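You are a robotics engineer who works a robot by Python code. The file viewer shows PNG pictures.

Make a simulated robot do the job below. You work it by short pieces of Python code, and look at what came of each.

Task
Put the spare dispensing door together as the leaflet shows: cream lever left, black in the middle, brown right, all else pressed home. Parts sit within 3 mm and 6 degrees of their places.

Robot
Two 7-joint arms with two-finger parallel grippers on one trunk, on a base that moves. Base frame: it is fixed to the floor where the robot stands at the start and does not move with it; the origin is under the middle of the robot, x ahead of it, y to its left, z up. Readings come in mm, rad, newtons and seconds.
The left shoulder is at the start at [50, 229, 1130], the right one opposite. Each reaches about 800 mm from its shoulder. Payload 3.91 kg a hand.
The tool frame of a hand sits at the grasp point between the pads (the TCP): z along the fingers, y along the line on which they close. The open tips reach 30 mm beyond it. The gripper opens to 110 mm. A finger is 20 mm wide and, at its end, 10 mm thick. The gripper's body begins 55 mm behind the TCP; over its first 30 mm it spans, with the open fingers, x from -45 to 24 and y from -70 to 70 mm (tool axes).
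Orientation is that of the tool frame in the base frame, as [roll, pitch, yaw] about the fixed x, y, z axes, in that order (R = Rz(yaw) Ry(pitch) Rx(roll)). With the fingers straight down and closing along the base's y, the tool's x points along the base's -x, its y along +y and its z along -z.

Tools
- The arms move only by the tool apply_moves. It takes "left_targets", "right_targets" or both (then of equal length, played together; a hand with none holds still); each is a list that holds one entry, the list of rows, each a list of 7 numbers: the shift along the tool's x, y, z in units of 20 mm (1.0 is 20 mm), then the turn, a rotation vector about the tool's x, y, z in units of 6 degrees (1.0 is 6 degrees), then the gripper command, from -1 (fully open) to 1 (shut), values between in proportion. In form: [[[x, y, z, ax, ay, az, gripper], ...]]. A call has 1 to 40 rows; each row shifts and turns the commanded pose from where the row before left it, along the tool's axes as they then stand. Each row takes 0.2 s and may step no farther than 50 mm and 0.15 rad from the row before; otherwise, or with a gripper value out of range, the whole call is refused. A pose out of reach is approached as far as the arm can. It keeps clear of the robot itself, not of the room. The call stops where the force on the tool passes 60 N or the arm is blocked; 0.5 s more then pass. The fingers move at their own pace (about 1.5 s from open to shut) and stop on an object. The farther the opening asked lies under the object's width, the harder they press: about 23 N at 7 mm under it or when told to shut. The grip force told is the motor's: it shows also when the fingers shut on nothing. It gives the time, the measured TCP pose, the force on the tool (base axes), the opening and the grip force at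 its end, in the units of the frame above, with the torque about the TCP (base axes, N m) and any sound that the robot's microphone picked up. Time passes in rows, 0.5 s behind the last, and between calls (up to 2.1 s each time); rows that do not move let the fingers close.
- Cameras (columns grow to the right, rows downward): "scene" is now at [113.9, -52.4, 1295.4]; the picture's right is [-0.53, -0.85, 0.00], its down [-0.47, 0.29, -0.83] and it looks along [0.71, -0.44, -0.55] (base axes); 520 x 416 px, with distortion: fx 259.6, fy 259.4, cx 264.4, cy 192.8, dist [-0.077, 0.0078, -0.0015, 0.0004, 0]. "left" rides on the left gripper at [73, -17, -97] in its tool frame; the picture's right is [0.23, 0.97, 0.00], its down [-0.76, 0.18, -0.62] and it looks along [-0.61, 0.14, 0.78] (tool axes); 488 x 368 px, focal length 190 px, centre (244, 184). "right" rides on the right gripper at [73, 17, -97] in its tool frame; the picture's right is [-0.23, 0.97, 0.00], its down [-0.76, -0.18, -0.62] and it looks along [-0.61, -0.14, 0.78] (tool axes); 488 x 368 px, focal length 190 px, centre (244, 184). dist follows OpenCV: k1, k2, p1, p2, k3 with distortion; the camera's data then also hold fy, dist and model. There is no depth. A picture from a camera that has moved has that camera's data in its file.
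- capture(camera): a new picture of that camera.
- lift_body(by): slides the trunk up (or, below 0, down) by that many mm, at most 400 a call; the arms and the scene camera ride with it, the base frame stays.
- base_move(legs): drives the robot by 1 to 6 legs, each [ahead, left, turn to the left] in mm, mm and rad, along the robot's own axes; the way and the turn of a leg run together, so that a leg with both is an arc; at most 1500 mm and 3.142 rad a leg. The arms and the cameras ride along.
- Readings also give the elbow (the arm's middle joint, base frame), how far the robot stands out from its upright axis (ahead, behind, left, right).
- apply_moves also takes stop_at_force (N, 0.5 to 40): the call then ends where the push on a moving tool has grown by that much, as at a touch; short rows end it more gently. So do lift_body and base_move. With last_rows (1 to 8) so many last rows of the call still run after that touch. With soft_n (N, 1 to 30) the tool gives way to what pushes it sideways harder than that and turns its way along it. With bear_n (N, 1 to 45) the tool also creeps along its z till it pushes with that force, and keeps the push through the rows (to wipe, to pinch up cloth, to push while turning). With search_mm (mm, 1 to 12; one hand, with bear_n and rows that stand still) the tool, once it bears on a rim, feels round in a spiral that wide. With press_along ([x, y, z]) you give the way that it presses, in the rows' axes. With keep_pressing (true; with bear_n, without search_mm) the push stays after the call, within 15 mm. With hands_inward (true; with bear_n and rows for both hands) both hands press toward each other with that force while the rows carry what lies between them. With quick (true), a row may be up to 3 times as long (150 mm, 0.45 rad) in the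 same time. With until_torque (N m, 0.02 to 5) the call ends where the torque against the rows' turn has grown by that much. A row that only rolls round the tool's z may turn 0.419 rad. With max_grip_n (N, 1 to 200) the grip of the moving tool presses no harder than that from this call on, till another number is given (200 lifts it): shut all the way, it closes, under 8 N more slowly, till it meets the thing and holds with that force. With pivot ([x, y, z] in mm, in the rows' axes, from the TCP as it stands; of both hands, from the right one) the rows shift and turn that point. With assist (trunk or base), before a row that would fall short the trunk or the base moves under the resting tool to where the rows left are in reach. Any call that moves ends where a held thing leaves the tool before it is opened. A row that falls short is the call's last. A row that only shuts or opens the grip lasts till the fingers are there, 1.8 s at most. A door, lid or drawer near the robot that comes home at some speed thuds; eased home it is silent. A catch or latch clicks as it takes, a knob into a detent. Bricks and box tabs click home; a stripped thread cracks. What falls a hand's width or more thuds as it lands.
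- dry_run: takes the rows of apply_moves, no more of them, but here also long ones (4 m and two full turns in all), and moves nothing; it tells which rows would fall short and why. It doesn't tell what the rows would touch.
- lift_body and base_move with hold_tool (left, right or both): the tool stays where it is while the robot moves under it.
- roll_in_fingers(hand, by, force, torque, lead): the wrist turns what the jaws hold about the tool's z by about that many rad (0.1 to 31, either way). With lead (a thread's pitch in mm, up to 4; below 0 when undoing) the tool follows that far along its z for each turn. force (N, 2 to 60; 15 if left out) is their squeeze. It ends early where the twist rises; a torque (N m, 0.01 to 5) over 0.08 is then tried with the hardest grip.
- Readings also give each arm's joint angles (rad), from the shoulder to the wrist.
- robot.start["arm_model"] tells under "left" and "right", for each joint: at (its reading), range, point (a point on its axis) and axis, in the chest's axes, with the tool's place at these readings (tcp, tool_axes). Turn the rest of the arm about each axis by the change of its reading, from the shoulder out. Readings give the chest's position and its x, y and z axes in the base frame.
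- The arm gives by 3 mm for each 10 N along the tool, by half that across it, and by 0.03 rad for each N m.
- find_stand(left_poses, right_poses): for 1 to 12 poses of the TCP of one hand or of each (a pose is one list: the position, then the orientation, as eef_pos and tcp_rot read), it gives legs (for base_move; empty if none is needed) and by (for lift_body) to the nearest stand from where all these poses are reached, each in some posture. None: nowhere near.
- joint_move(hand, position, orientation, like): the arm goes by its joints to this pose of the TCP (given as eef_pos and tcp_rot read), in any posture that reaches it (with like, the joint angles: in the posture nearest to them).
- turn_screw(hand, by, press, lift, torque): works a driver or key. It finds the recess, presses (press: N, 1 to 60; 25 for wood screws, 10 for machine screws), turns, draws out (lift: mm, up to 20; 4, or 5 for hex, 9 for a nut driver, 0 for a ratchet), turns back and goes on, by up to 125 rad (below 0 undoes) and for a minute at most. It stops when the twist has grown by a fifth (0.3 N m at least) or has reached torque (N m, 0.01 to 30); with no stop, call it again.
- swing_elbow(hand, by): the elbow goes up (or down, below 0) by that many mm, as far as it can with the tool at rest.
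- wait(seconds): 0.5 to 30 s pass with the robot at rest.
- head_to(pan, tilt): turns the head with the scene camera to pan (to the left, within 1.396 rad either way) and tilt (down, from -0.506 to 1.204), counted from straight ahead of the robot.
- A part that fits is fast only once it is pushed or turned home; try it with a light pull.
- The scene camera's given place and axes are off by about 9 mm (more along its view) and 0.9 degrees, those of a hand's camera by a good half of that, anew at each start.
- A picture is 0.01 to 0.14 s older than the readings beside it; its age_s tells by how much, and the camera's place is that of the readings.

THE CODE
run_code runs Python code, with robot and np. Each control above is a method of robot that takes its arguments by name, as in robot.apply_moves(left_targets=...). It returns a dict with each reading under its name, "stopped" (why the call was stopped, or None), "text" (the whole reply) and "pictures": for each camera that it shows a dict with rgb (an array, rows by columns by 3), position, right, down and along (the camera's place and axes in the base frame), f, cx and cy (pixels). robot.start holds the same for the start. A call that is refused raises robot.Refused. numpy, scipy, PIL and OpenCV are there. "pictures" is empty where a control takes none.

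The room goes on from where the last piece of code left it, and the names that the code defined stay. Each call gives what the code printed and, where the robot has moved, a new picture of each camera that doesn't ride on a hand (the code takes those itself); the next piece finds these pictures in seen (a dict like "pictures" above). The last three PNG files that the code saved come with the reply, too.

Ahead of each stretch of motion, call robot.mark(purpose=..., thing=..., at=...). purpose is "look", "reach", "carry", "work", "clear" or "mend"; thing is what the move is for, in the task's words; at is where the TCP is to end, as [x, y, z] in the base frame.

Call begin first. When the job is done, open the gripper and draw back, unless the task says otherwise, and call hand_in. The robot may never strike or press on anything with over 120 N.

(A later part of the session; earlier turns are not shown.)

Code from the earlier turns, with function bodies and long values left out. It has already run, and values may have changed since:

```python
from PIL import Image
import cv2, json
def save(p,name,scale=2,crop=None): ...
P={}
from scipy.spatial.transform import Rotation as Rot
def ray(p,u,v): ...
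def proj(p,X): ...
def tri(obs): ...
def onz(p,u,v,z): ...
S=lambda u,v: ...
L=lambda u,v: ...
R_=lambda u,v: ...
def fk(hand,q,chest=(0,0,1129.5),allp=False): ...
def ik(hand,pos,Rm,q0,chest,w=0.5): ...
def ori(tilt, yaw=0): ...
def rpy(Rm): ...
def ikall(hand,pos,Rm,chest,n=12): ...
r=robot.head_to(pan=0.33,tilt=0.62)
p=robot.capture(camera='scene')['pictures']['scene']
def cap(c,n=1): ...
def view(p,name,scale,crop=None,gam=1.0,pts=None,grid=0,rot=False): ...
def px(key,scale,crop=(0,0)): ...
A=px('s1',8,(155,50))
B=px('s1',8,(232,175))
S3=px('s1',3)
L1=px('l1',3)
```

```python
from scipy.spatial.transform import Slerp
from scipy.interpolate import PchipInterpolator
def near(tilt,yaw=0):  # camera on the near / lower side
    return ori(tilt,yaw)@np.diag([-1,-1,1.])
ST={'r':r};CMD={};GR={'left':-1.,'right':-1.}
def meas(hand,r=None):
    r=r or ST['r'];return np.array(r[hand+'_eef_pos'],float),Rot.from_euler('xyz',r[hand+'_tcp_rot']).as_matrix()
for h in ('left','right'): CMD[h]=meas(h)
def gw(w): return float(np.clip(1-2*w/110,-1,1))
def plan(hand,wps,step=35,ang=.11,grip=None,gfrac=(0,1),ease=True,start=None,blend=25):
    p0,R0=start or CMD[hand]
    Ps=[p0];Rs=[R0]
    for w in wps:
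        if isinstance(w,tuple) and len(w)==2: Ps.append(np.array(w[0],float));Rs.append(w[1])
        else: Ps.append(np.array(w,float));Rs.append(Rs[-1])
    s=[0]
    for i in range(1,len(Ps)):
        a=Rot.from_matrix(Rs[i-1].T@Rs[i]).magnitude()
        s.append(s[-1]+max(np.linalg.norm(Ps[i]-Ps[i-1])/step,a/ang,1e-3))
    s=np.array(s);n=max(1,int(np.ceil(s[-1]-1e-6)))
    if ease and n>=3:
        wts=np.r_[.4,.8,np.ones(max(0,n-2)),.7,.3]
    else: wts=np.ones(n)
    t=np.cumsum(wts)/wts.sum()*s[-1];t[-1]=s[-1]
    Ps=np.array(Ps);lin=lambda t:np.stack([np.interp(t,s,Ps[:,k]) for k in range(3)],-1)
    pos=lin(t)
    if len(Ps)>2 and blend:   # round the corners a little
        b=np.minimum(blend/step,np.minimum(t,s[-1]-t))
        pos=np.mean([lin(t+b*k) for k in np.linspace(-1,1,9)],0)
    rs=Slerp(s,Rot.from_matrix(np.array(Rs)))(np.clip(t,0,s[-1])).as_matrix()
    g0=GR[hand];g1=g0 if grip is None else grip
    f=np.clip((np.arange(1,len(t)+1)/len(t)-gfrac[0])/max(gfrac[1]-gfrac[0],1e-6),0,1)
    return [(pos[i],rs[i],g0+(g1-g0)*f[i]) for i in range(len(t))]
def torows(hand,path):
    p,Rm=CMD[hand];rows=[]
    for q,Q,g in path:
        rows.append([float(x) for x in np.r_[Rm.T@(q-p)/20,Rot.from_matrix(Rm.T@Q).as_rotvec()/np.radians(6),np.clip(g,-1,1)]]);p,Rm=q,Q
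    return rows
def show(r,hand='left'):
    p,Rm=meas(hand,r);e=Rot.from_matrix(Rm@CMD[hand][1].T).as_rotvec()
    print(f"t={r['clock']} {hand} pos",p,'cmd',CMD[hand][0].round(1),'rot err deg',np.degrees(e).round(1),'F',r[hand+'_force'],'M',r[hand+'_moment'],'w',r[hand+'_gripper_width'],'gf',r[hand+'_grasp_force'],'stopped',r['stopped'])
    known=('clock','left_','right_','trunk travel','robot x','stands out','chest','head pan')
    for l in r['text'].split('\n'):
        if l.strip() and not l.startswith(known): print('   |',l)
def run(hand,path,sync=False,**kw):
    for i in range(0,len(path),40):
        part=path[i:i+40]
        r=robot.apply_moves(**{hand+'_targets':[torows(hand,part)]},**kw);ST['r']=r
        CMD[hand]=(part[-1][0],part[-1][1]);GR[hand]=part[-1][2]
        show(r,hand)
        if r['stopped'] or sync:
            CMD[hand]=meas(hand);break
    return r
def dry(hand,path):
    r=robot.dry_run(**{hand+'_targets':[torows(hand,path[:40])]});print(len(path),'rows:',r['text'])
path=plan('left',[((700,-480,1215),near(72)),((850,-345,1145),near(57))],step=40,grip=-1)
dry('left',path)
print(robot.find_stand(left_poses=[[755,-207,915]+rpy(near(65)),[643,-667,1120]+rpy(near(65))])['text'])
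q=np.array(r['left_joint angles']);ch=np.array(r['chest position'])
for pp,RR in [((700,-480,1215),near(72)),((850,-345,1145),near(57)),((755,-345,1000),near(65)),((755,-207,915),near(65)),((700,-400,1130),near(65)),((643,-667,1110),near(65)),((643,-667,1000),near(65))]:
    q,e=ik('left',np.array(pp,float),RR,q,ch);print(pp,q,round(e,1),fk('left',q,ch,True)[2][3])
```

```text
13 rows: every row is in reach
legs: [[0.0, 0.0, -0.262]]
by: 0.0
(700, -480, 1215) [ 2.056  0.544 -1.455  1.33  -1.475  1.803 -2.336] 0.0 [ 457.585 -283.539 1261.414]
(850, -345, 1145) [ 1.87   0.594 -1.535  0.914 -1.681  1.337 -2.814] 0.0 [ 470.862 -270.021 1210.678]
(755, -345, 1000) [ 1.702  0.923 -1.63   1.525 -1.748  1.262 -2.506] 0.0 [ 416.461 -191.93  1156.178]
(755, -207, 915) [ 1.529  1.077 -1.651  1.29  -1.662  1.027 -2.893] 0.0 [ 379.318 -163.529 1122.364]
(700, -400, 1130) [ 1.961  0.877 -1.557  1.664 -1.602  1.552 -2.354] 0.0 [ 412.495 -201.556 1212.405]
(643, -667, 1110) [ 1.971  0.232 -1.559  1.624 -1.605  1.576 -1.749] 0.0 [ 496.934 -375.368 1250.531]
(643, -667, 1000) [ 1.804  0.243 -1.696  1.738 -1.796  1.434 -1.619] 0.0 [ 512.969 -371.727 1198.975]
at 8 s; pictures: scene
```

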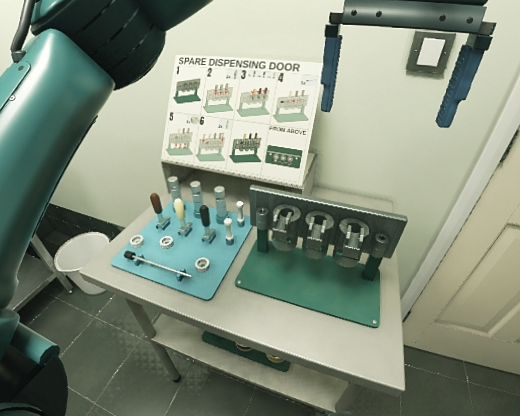

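```python
robot.mark(purpose='look',thing='leaflet',at=[835,-345,1150])
path=plan('left',[((700,-490,1215),near(73)),((835,-345,1150),near(59))],step=40,grip=-1)
r=run('left',path);print(r['left_joint angles'],r['chest position'])
P['l2']=cap('left',6)
im=view(P['l2'],None,3);Image.fromarray(im[::-1,::-1]).save('a.png')
```

```text
t=10.6 left pos [ 834.9 -345.4 1148.8] cmd [ 835. -345. 1150.] rot err deg [-0.2  0.1  0. ] F [1.1, 0.2, 0.5] M [-0.03, -0.02, -0.02] w 110.0 gf 0.0 stopped None
   | left joints allow a turn about the tool's z of: [0.175, -5.76]
[1.983, 0.616, -1.737, 0.96, -1.515, 1.316, -2.793] [165.0, -656.0, 1130.4]
at 11 s; pictures: scene, a.png
```

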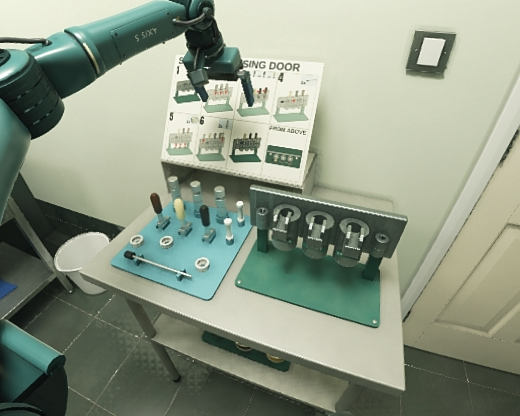

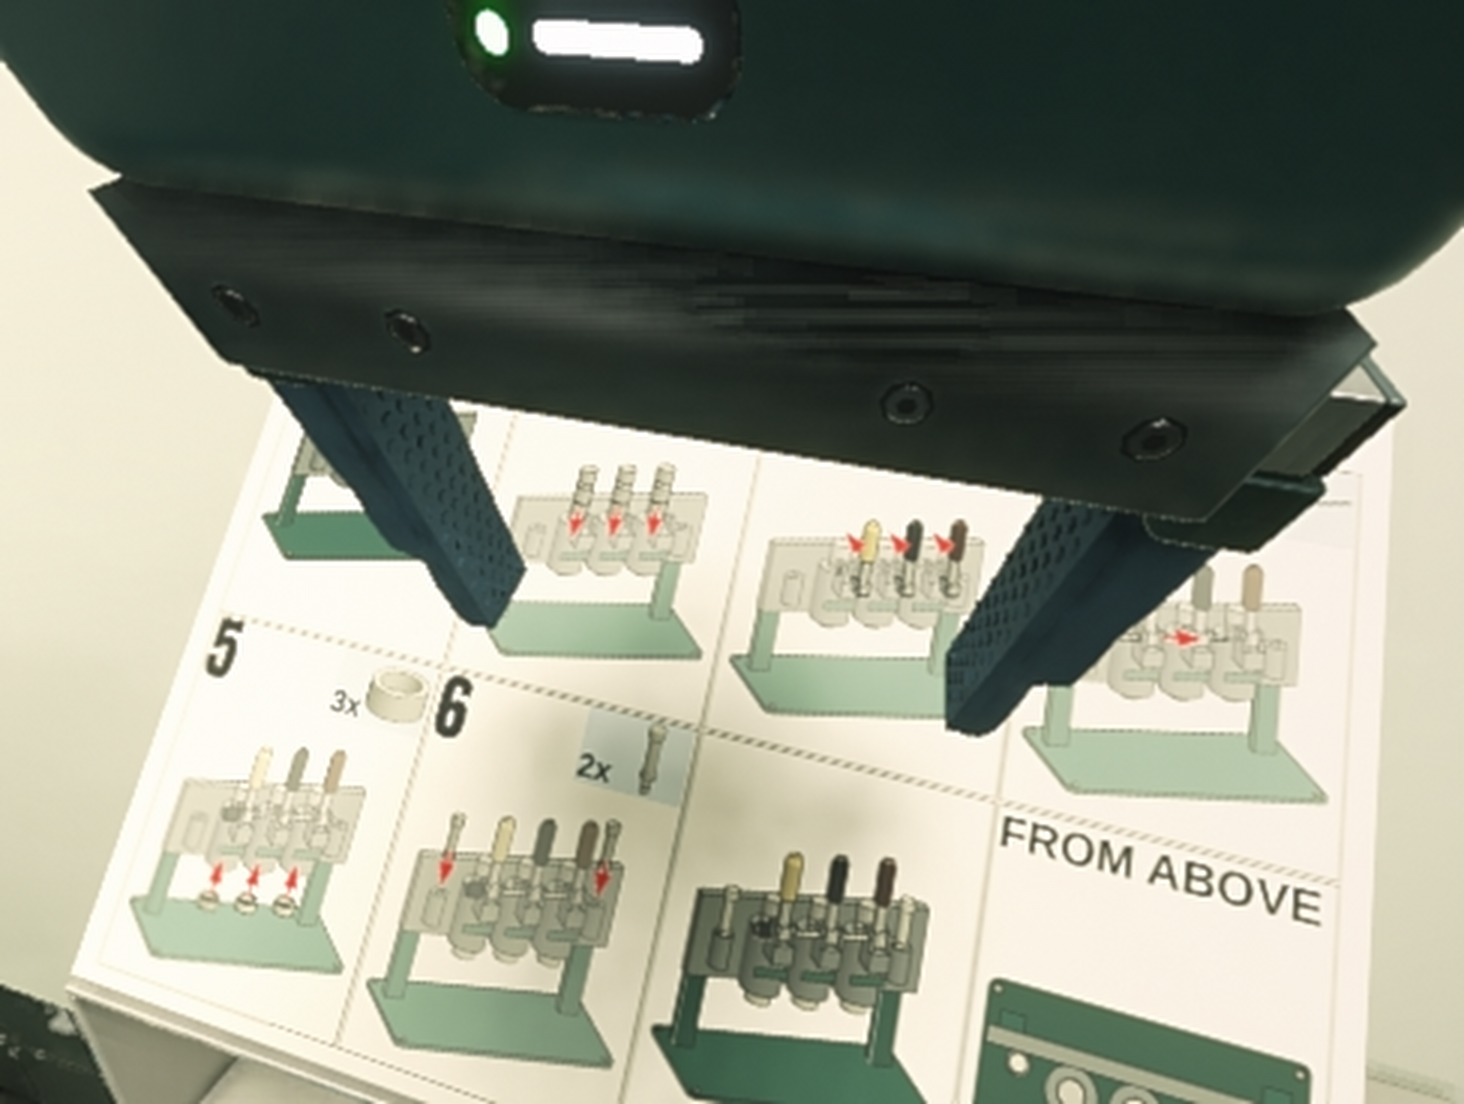

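```python
def flip(p):
    q=dict(p);h,w=p['rgb'].shape[:2];q['rgb']=p['rgb'][::-1,::-1].copy()
    q['right']=-np.array(p['right']);q['down']=-np.array(p['down']);q['cx']=w-1-p['cx'];q['cy']=h-1-p['cy'];return q
P['l2']=flip(P['l2'])
view(P['l2'],'a.png',9,(165,145,335,225),1.6)
view(P['l2'],'b.png',12,(215,275,320,345),1.0)
view(P['l2'],'c.png',8,(40,210,240,335),1.8)
```

```text
at 11 s; pictures: a.png, b.png, c.png
```

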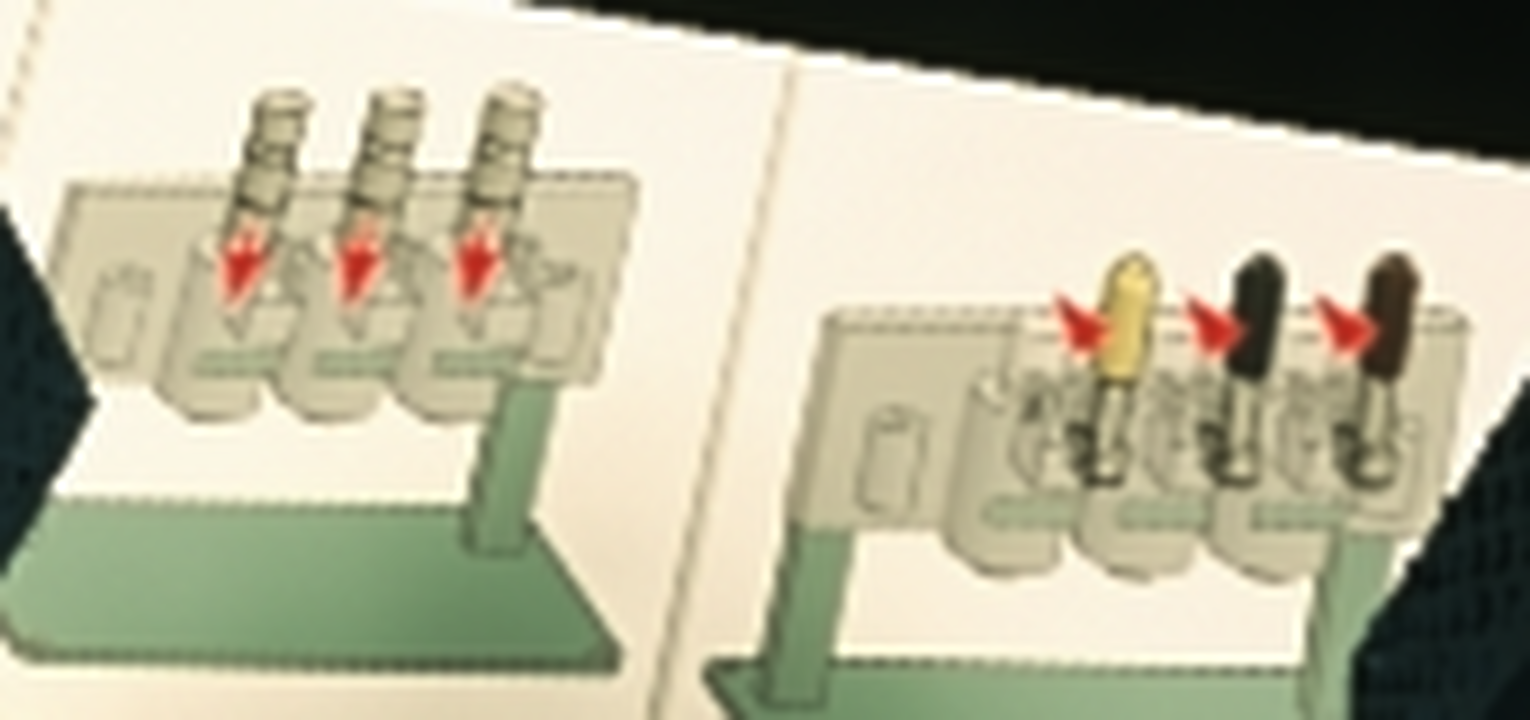

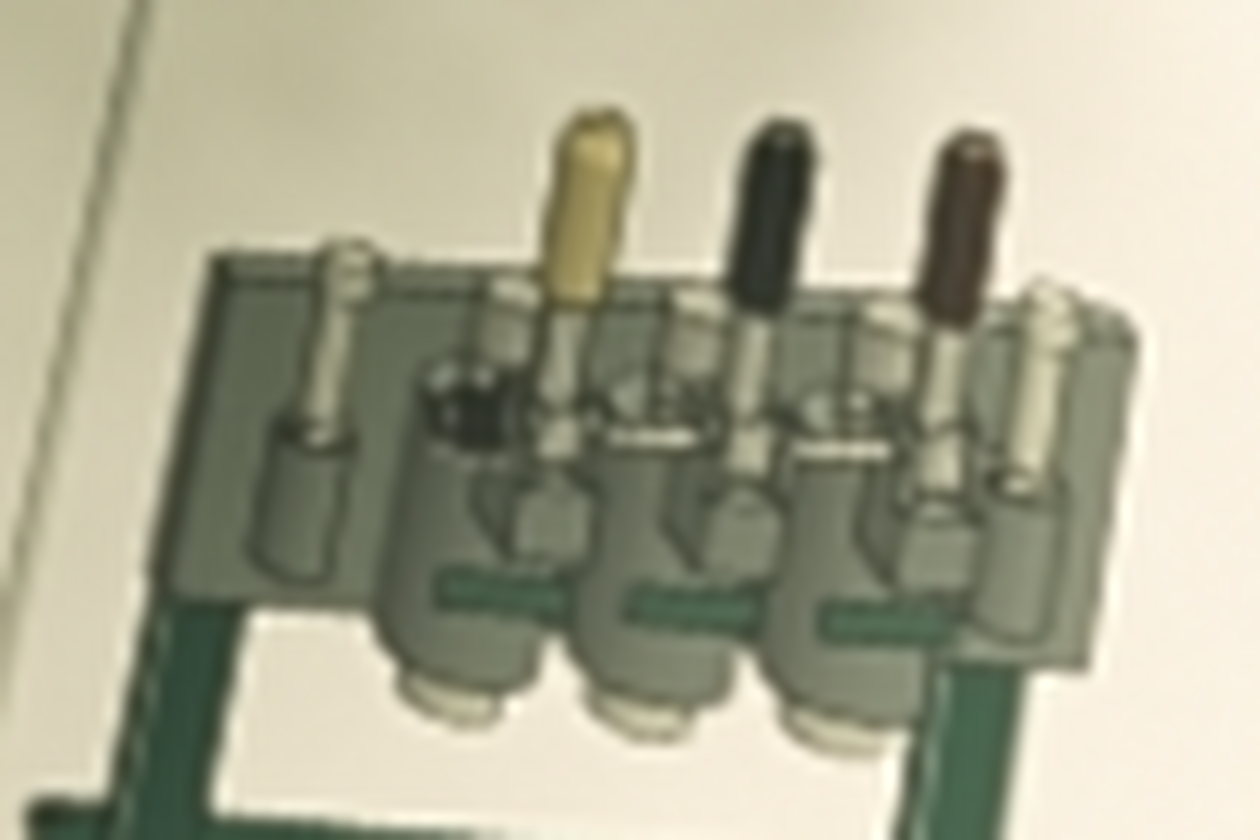

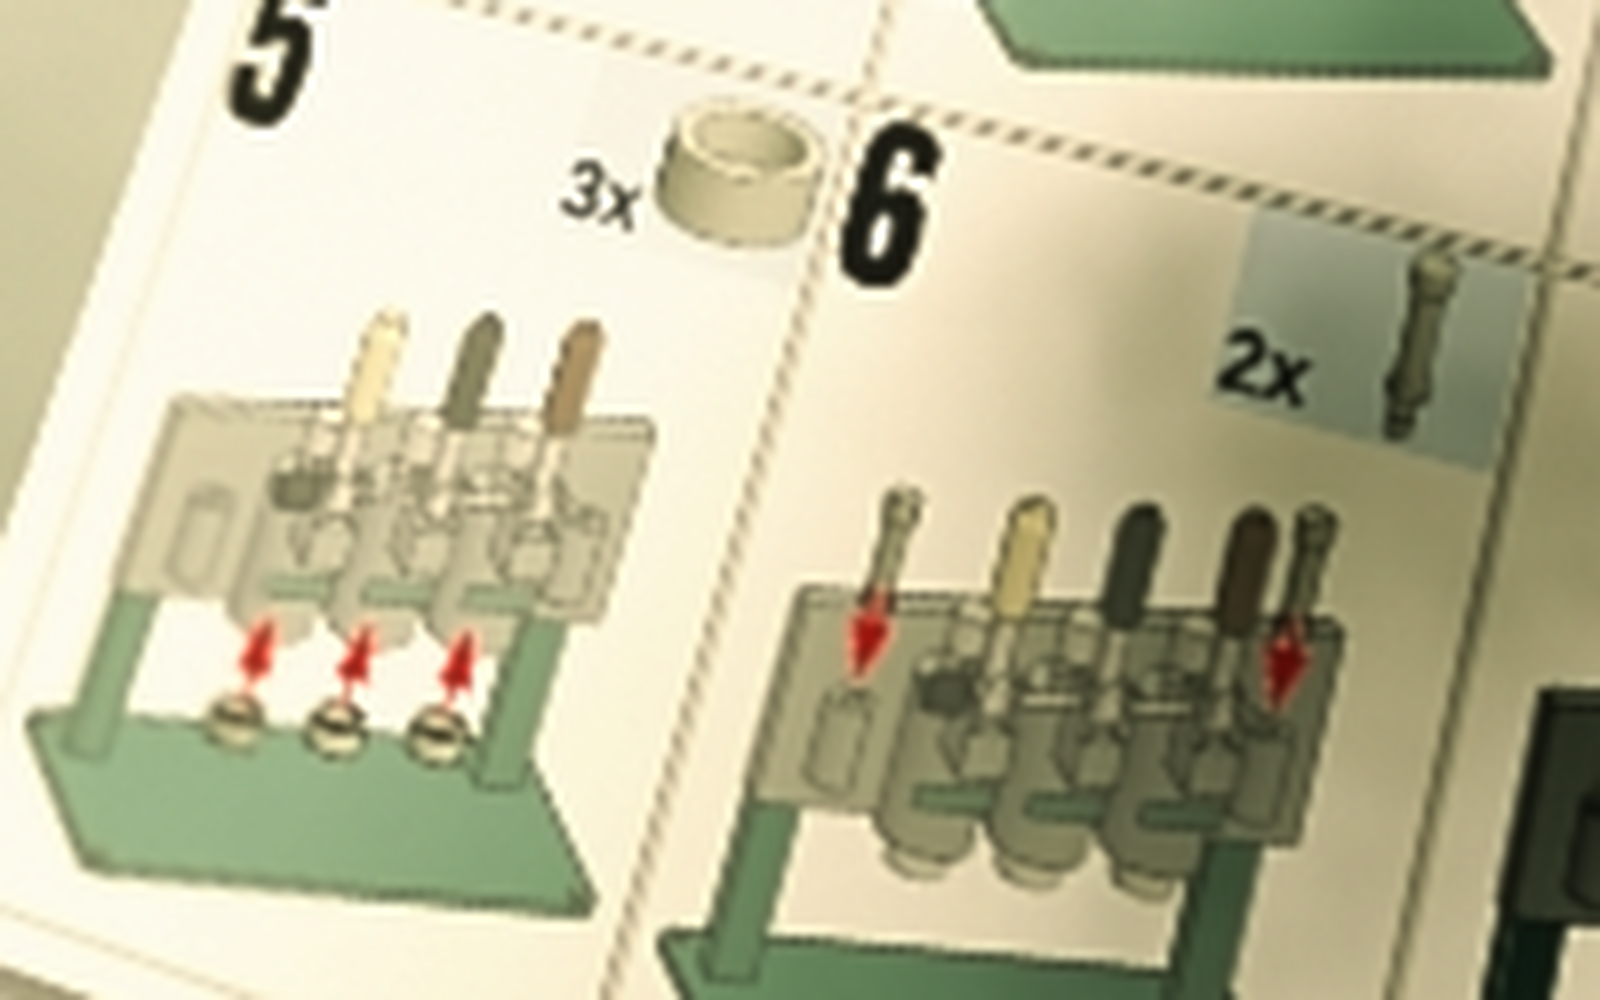

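```python
robot.mark(purpose='reach',thing='first piston',at=[730,-335,1000])
path=plan('left',[((730,-335,1000),near(70))],step=35,grip=gw(64))
r=run('left',path);print(r['left_joint angles'],r['chest position'])
P['l3']=flip(cap('left',6));P['s3']=cap('scene',3)
view(P['l3'],'a.png',3,grid=20)
```

```text
t=12.6 left pos [ 728.8 -335.6  999.6] cmd [ 730. -335. 1000.] rot err deg [-0.2 -0.2  0.3] F [0.6, 0.3, 0.4] M [-0.01, -0.03, -0.04] w 64.4 gf 0.1 stopped None
   | left joints allow a turn about the tool's z of: [0.349, -5.411]
[1.88, 0.951, -1.854, 1.566, -1.593, 1.251, -2.517] [165.4, -655.1, 1129.1]
at 13 s; pictures: scene, a.png
```

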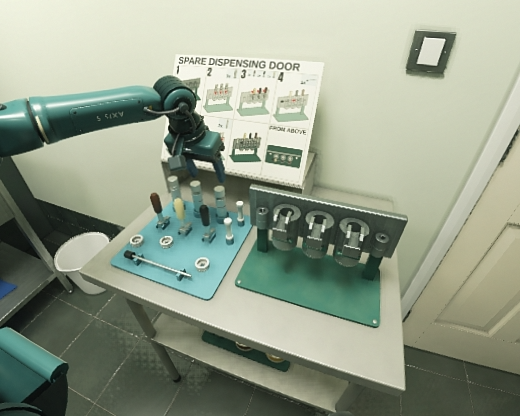

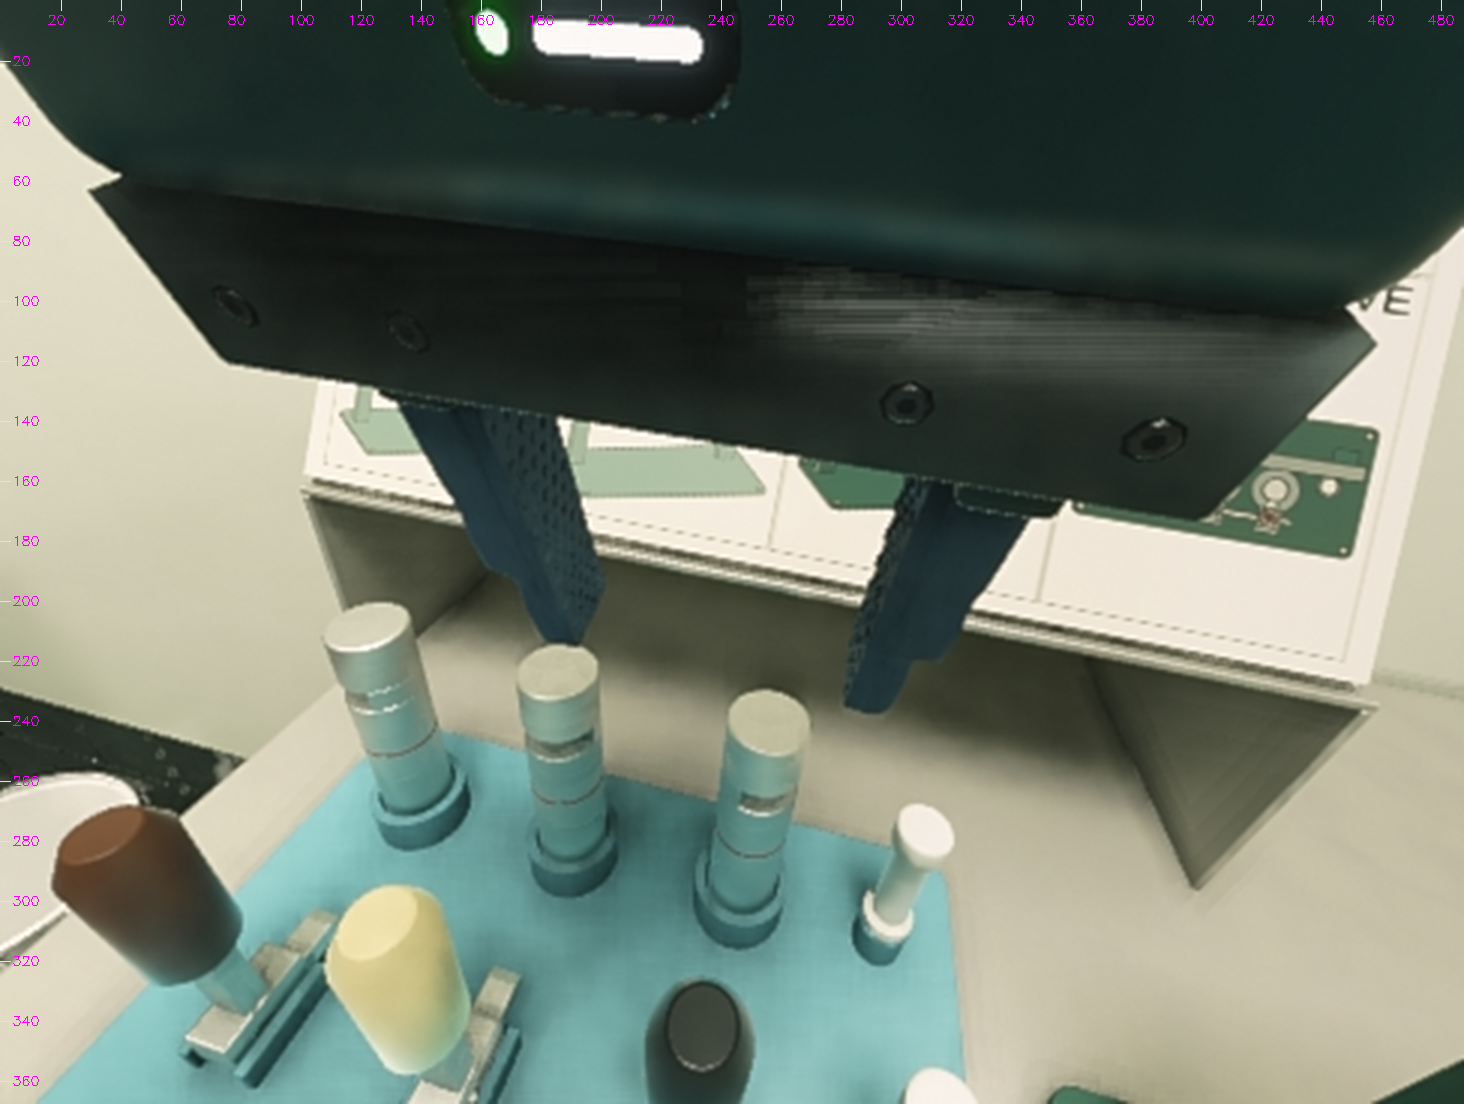

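```python
view(P['l3'],'a.png',7,(100,190,330,330),grid=10)
view(P['l3'],'b.png',7,(10,260,260,368),grid=10)
view(P['l3'],'c.png',10,(345,130,470,235),grid=10)
```

```text
at 13 s; pictures: a.png, b.png, c.png
```

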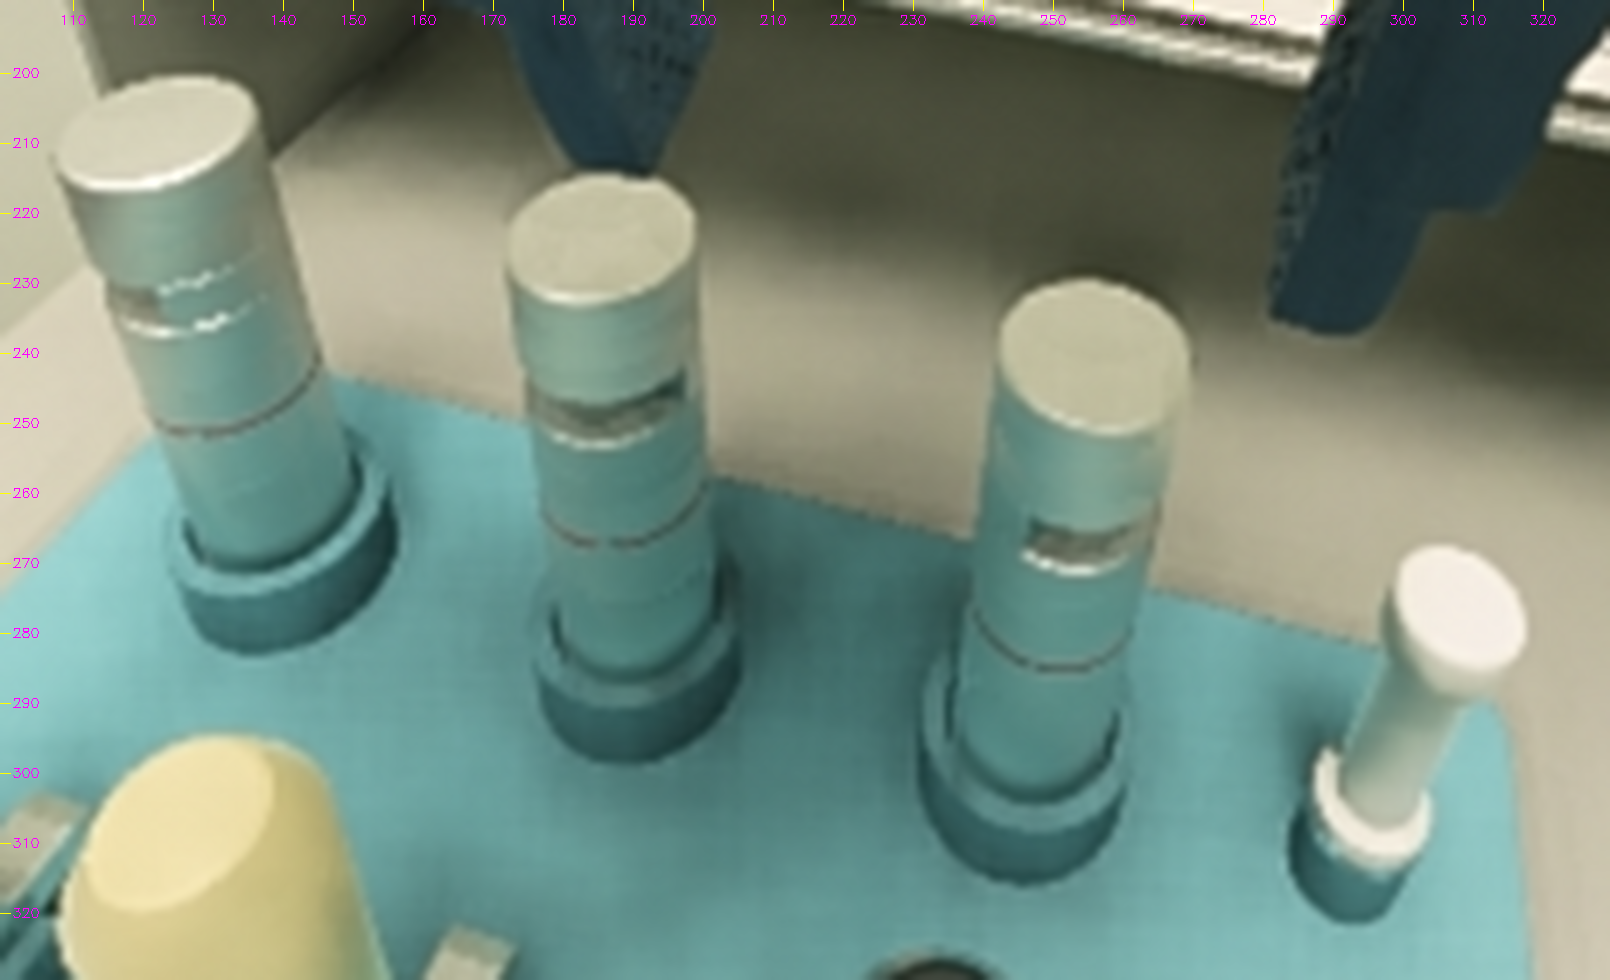

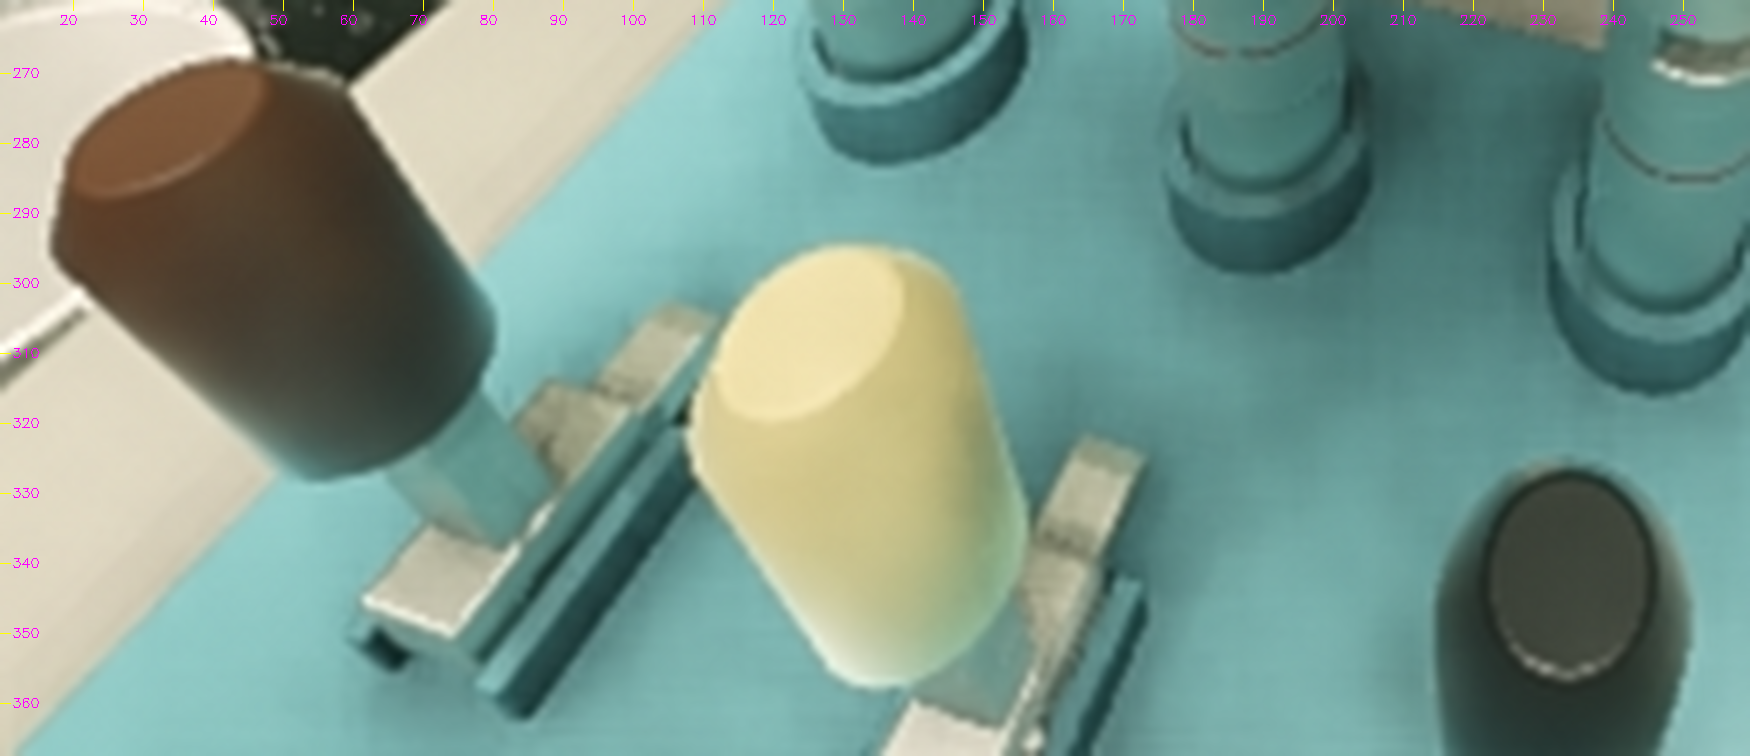

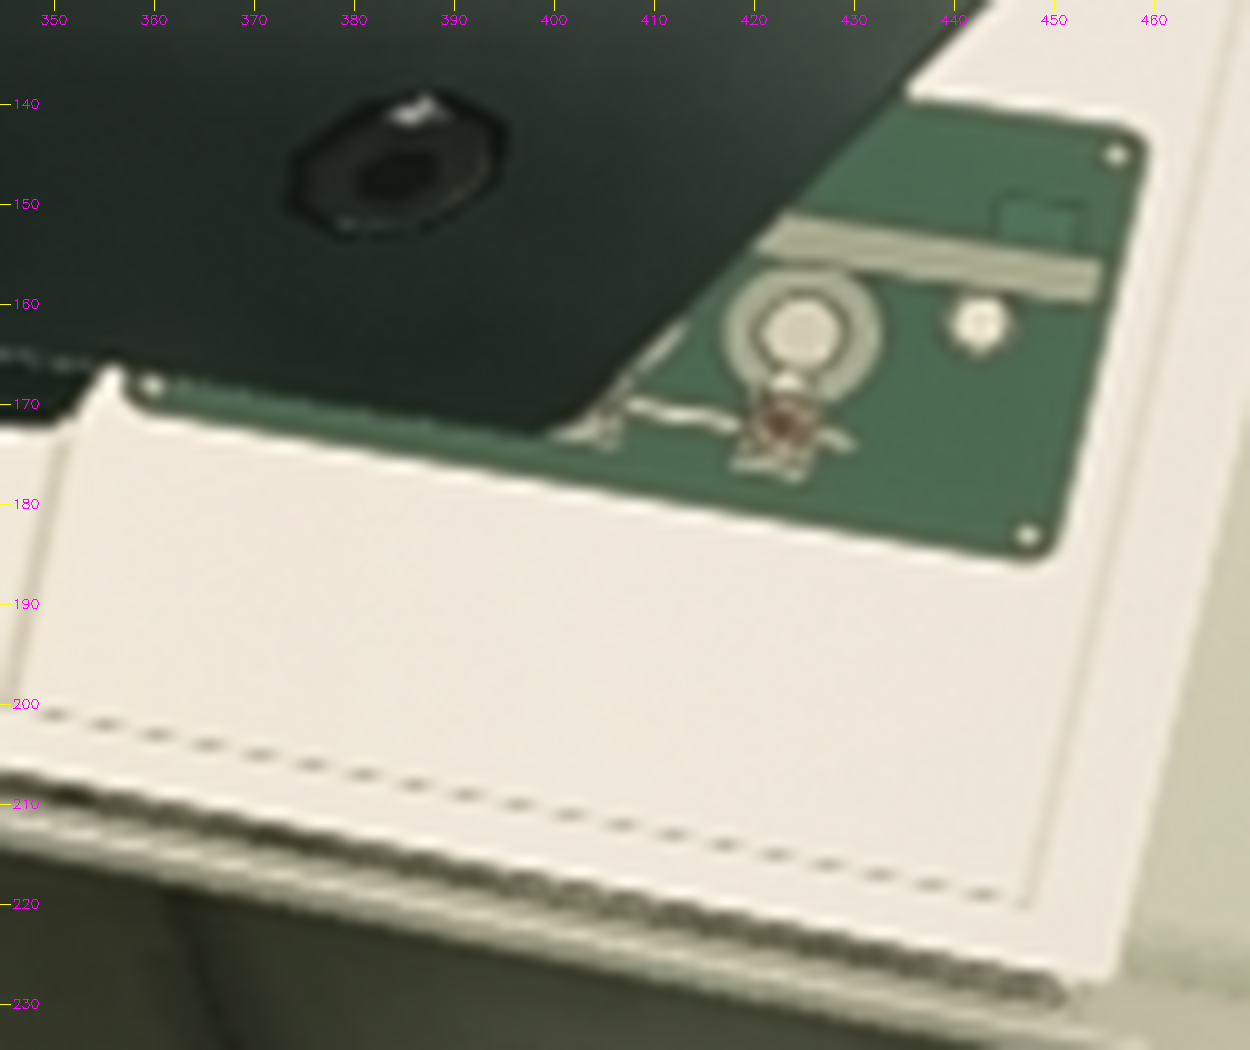

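```python
P['l1f']=flip(P['l1']);P['l0f']=flip(P['left'])
view(P['l1f'],'a.png',8,(50,165,250,305),grid=10)
view(P['l1f'],'b.png',10,(160,205,310,315),grid=10)
view(P['s1'],'c.png',10,(105,170,255,305),grid=10)
```

```text
at 13 s; pictures: a.png, b.png, c.png
```

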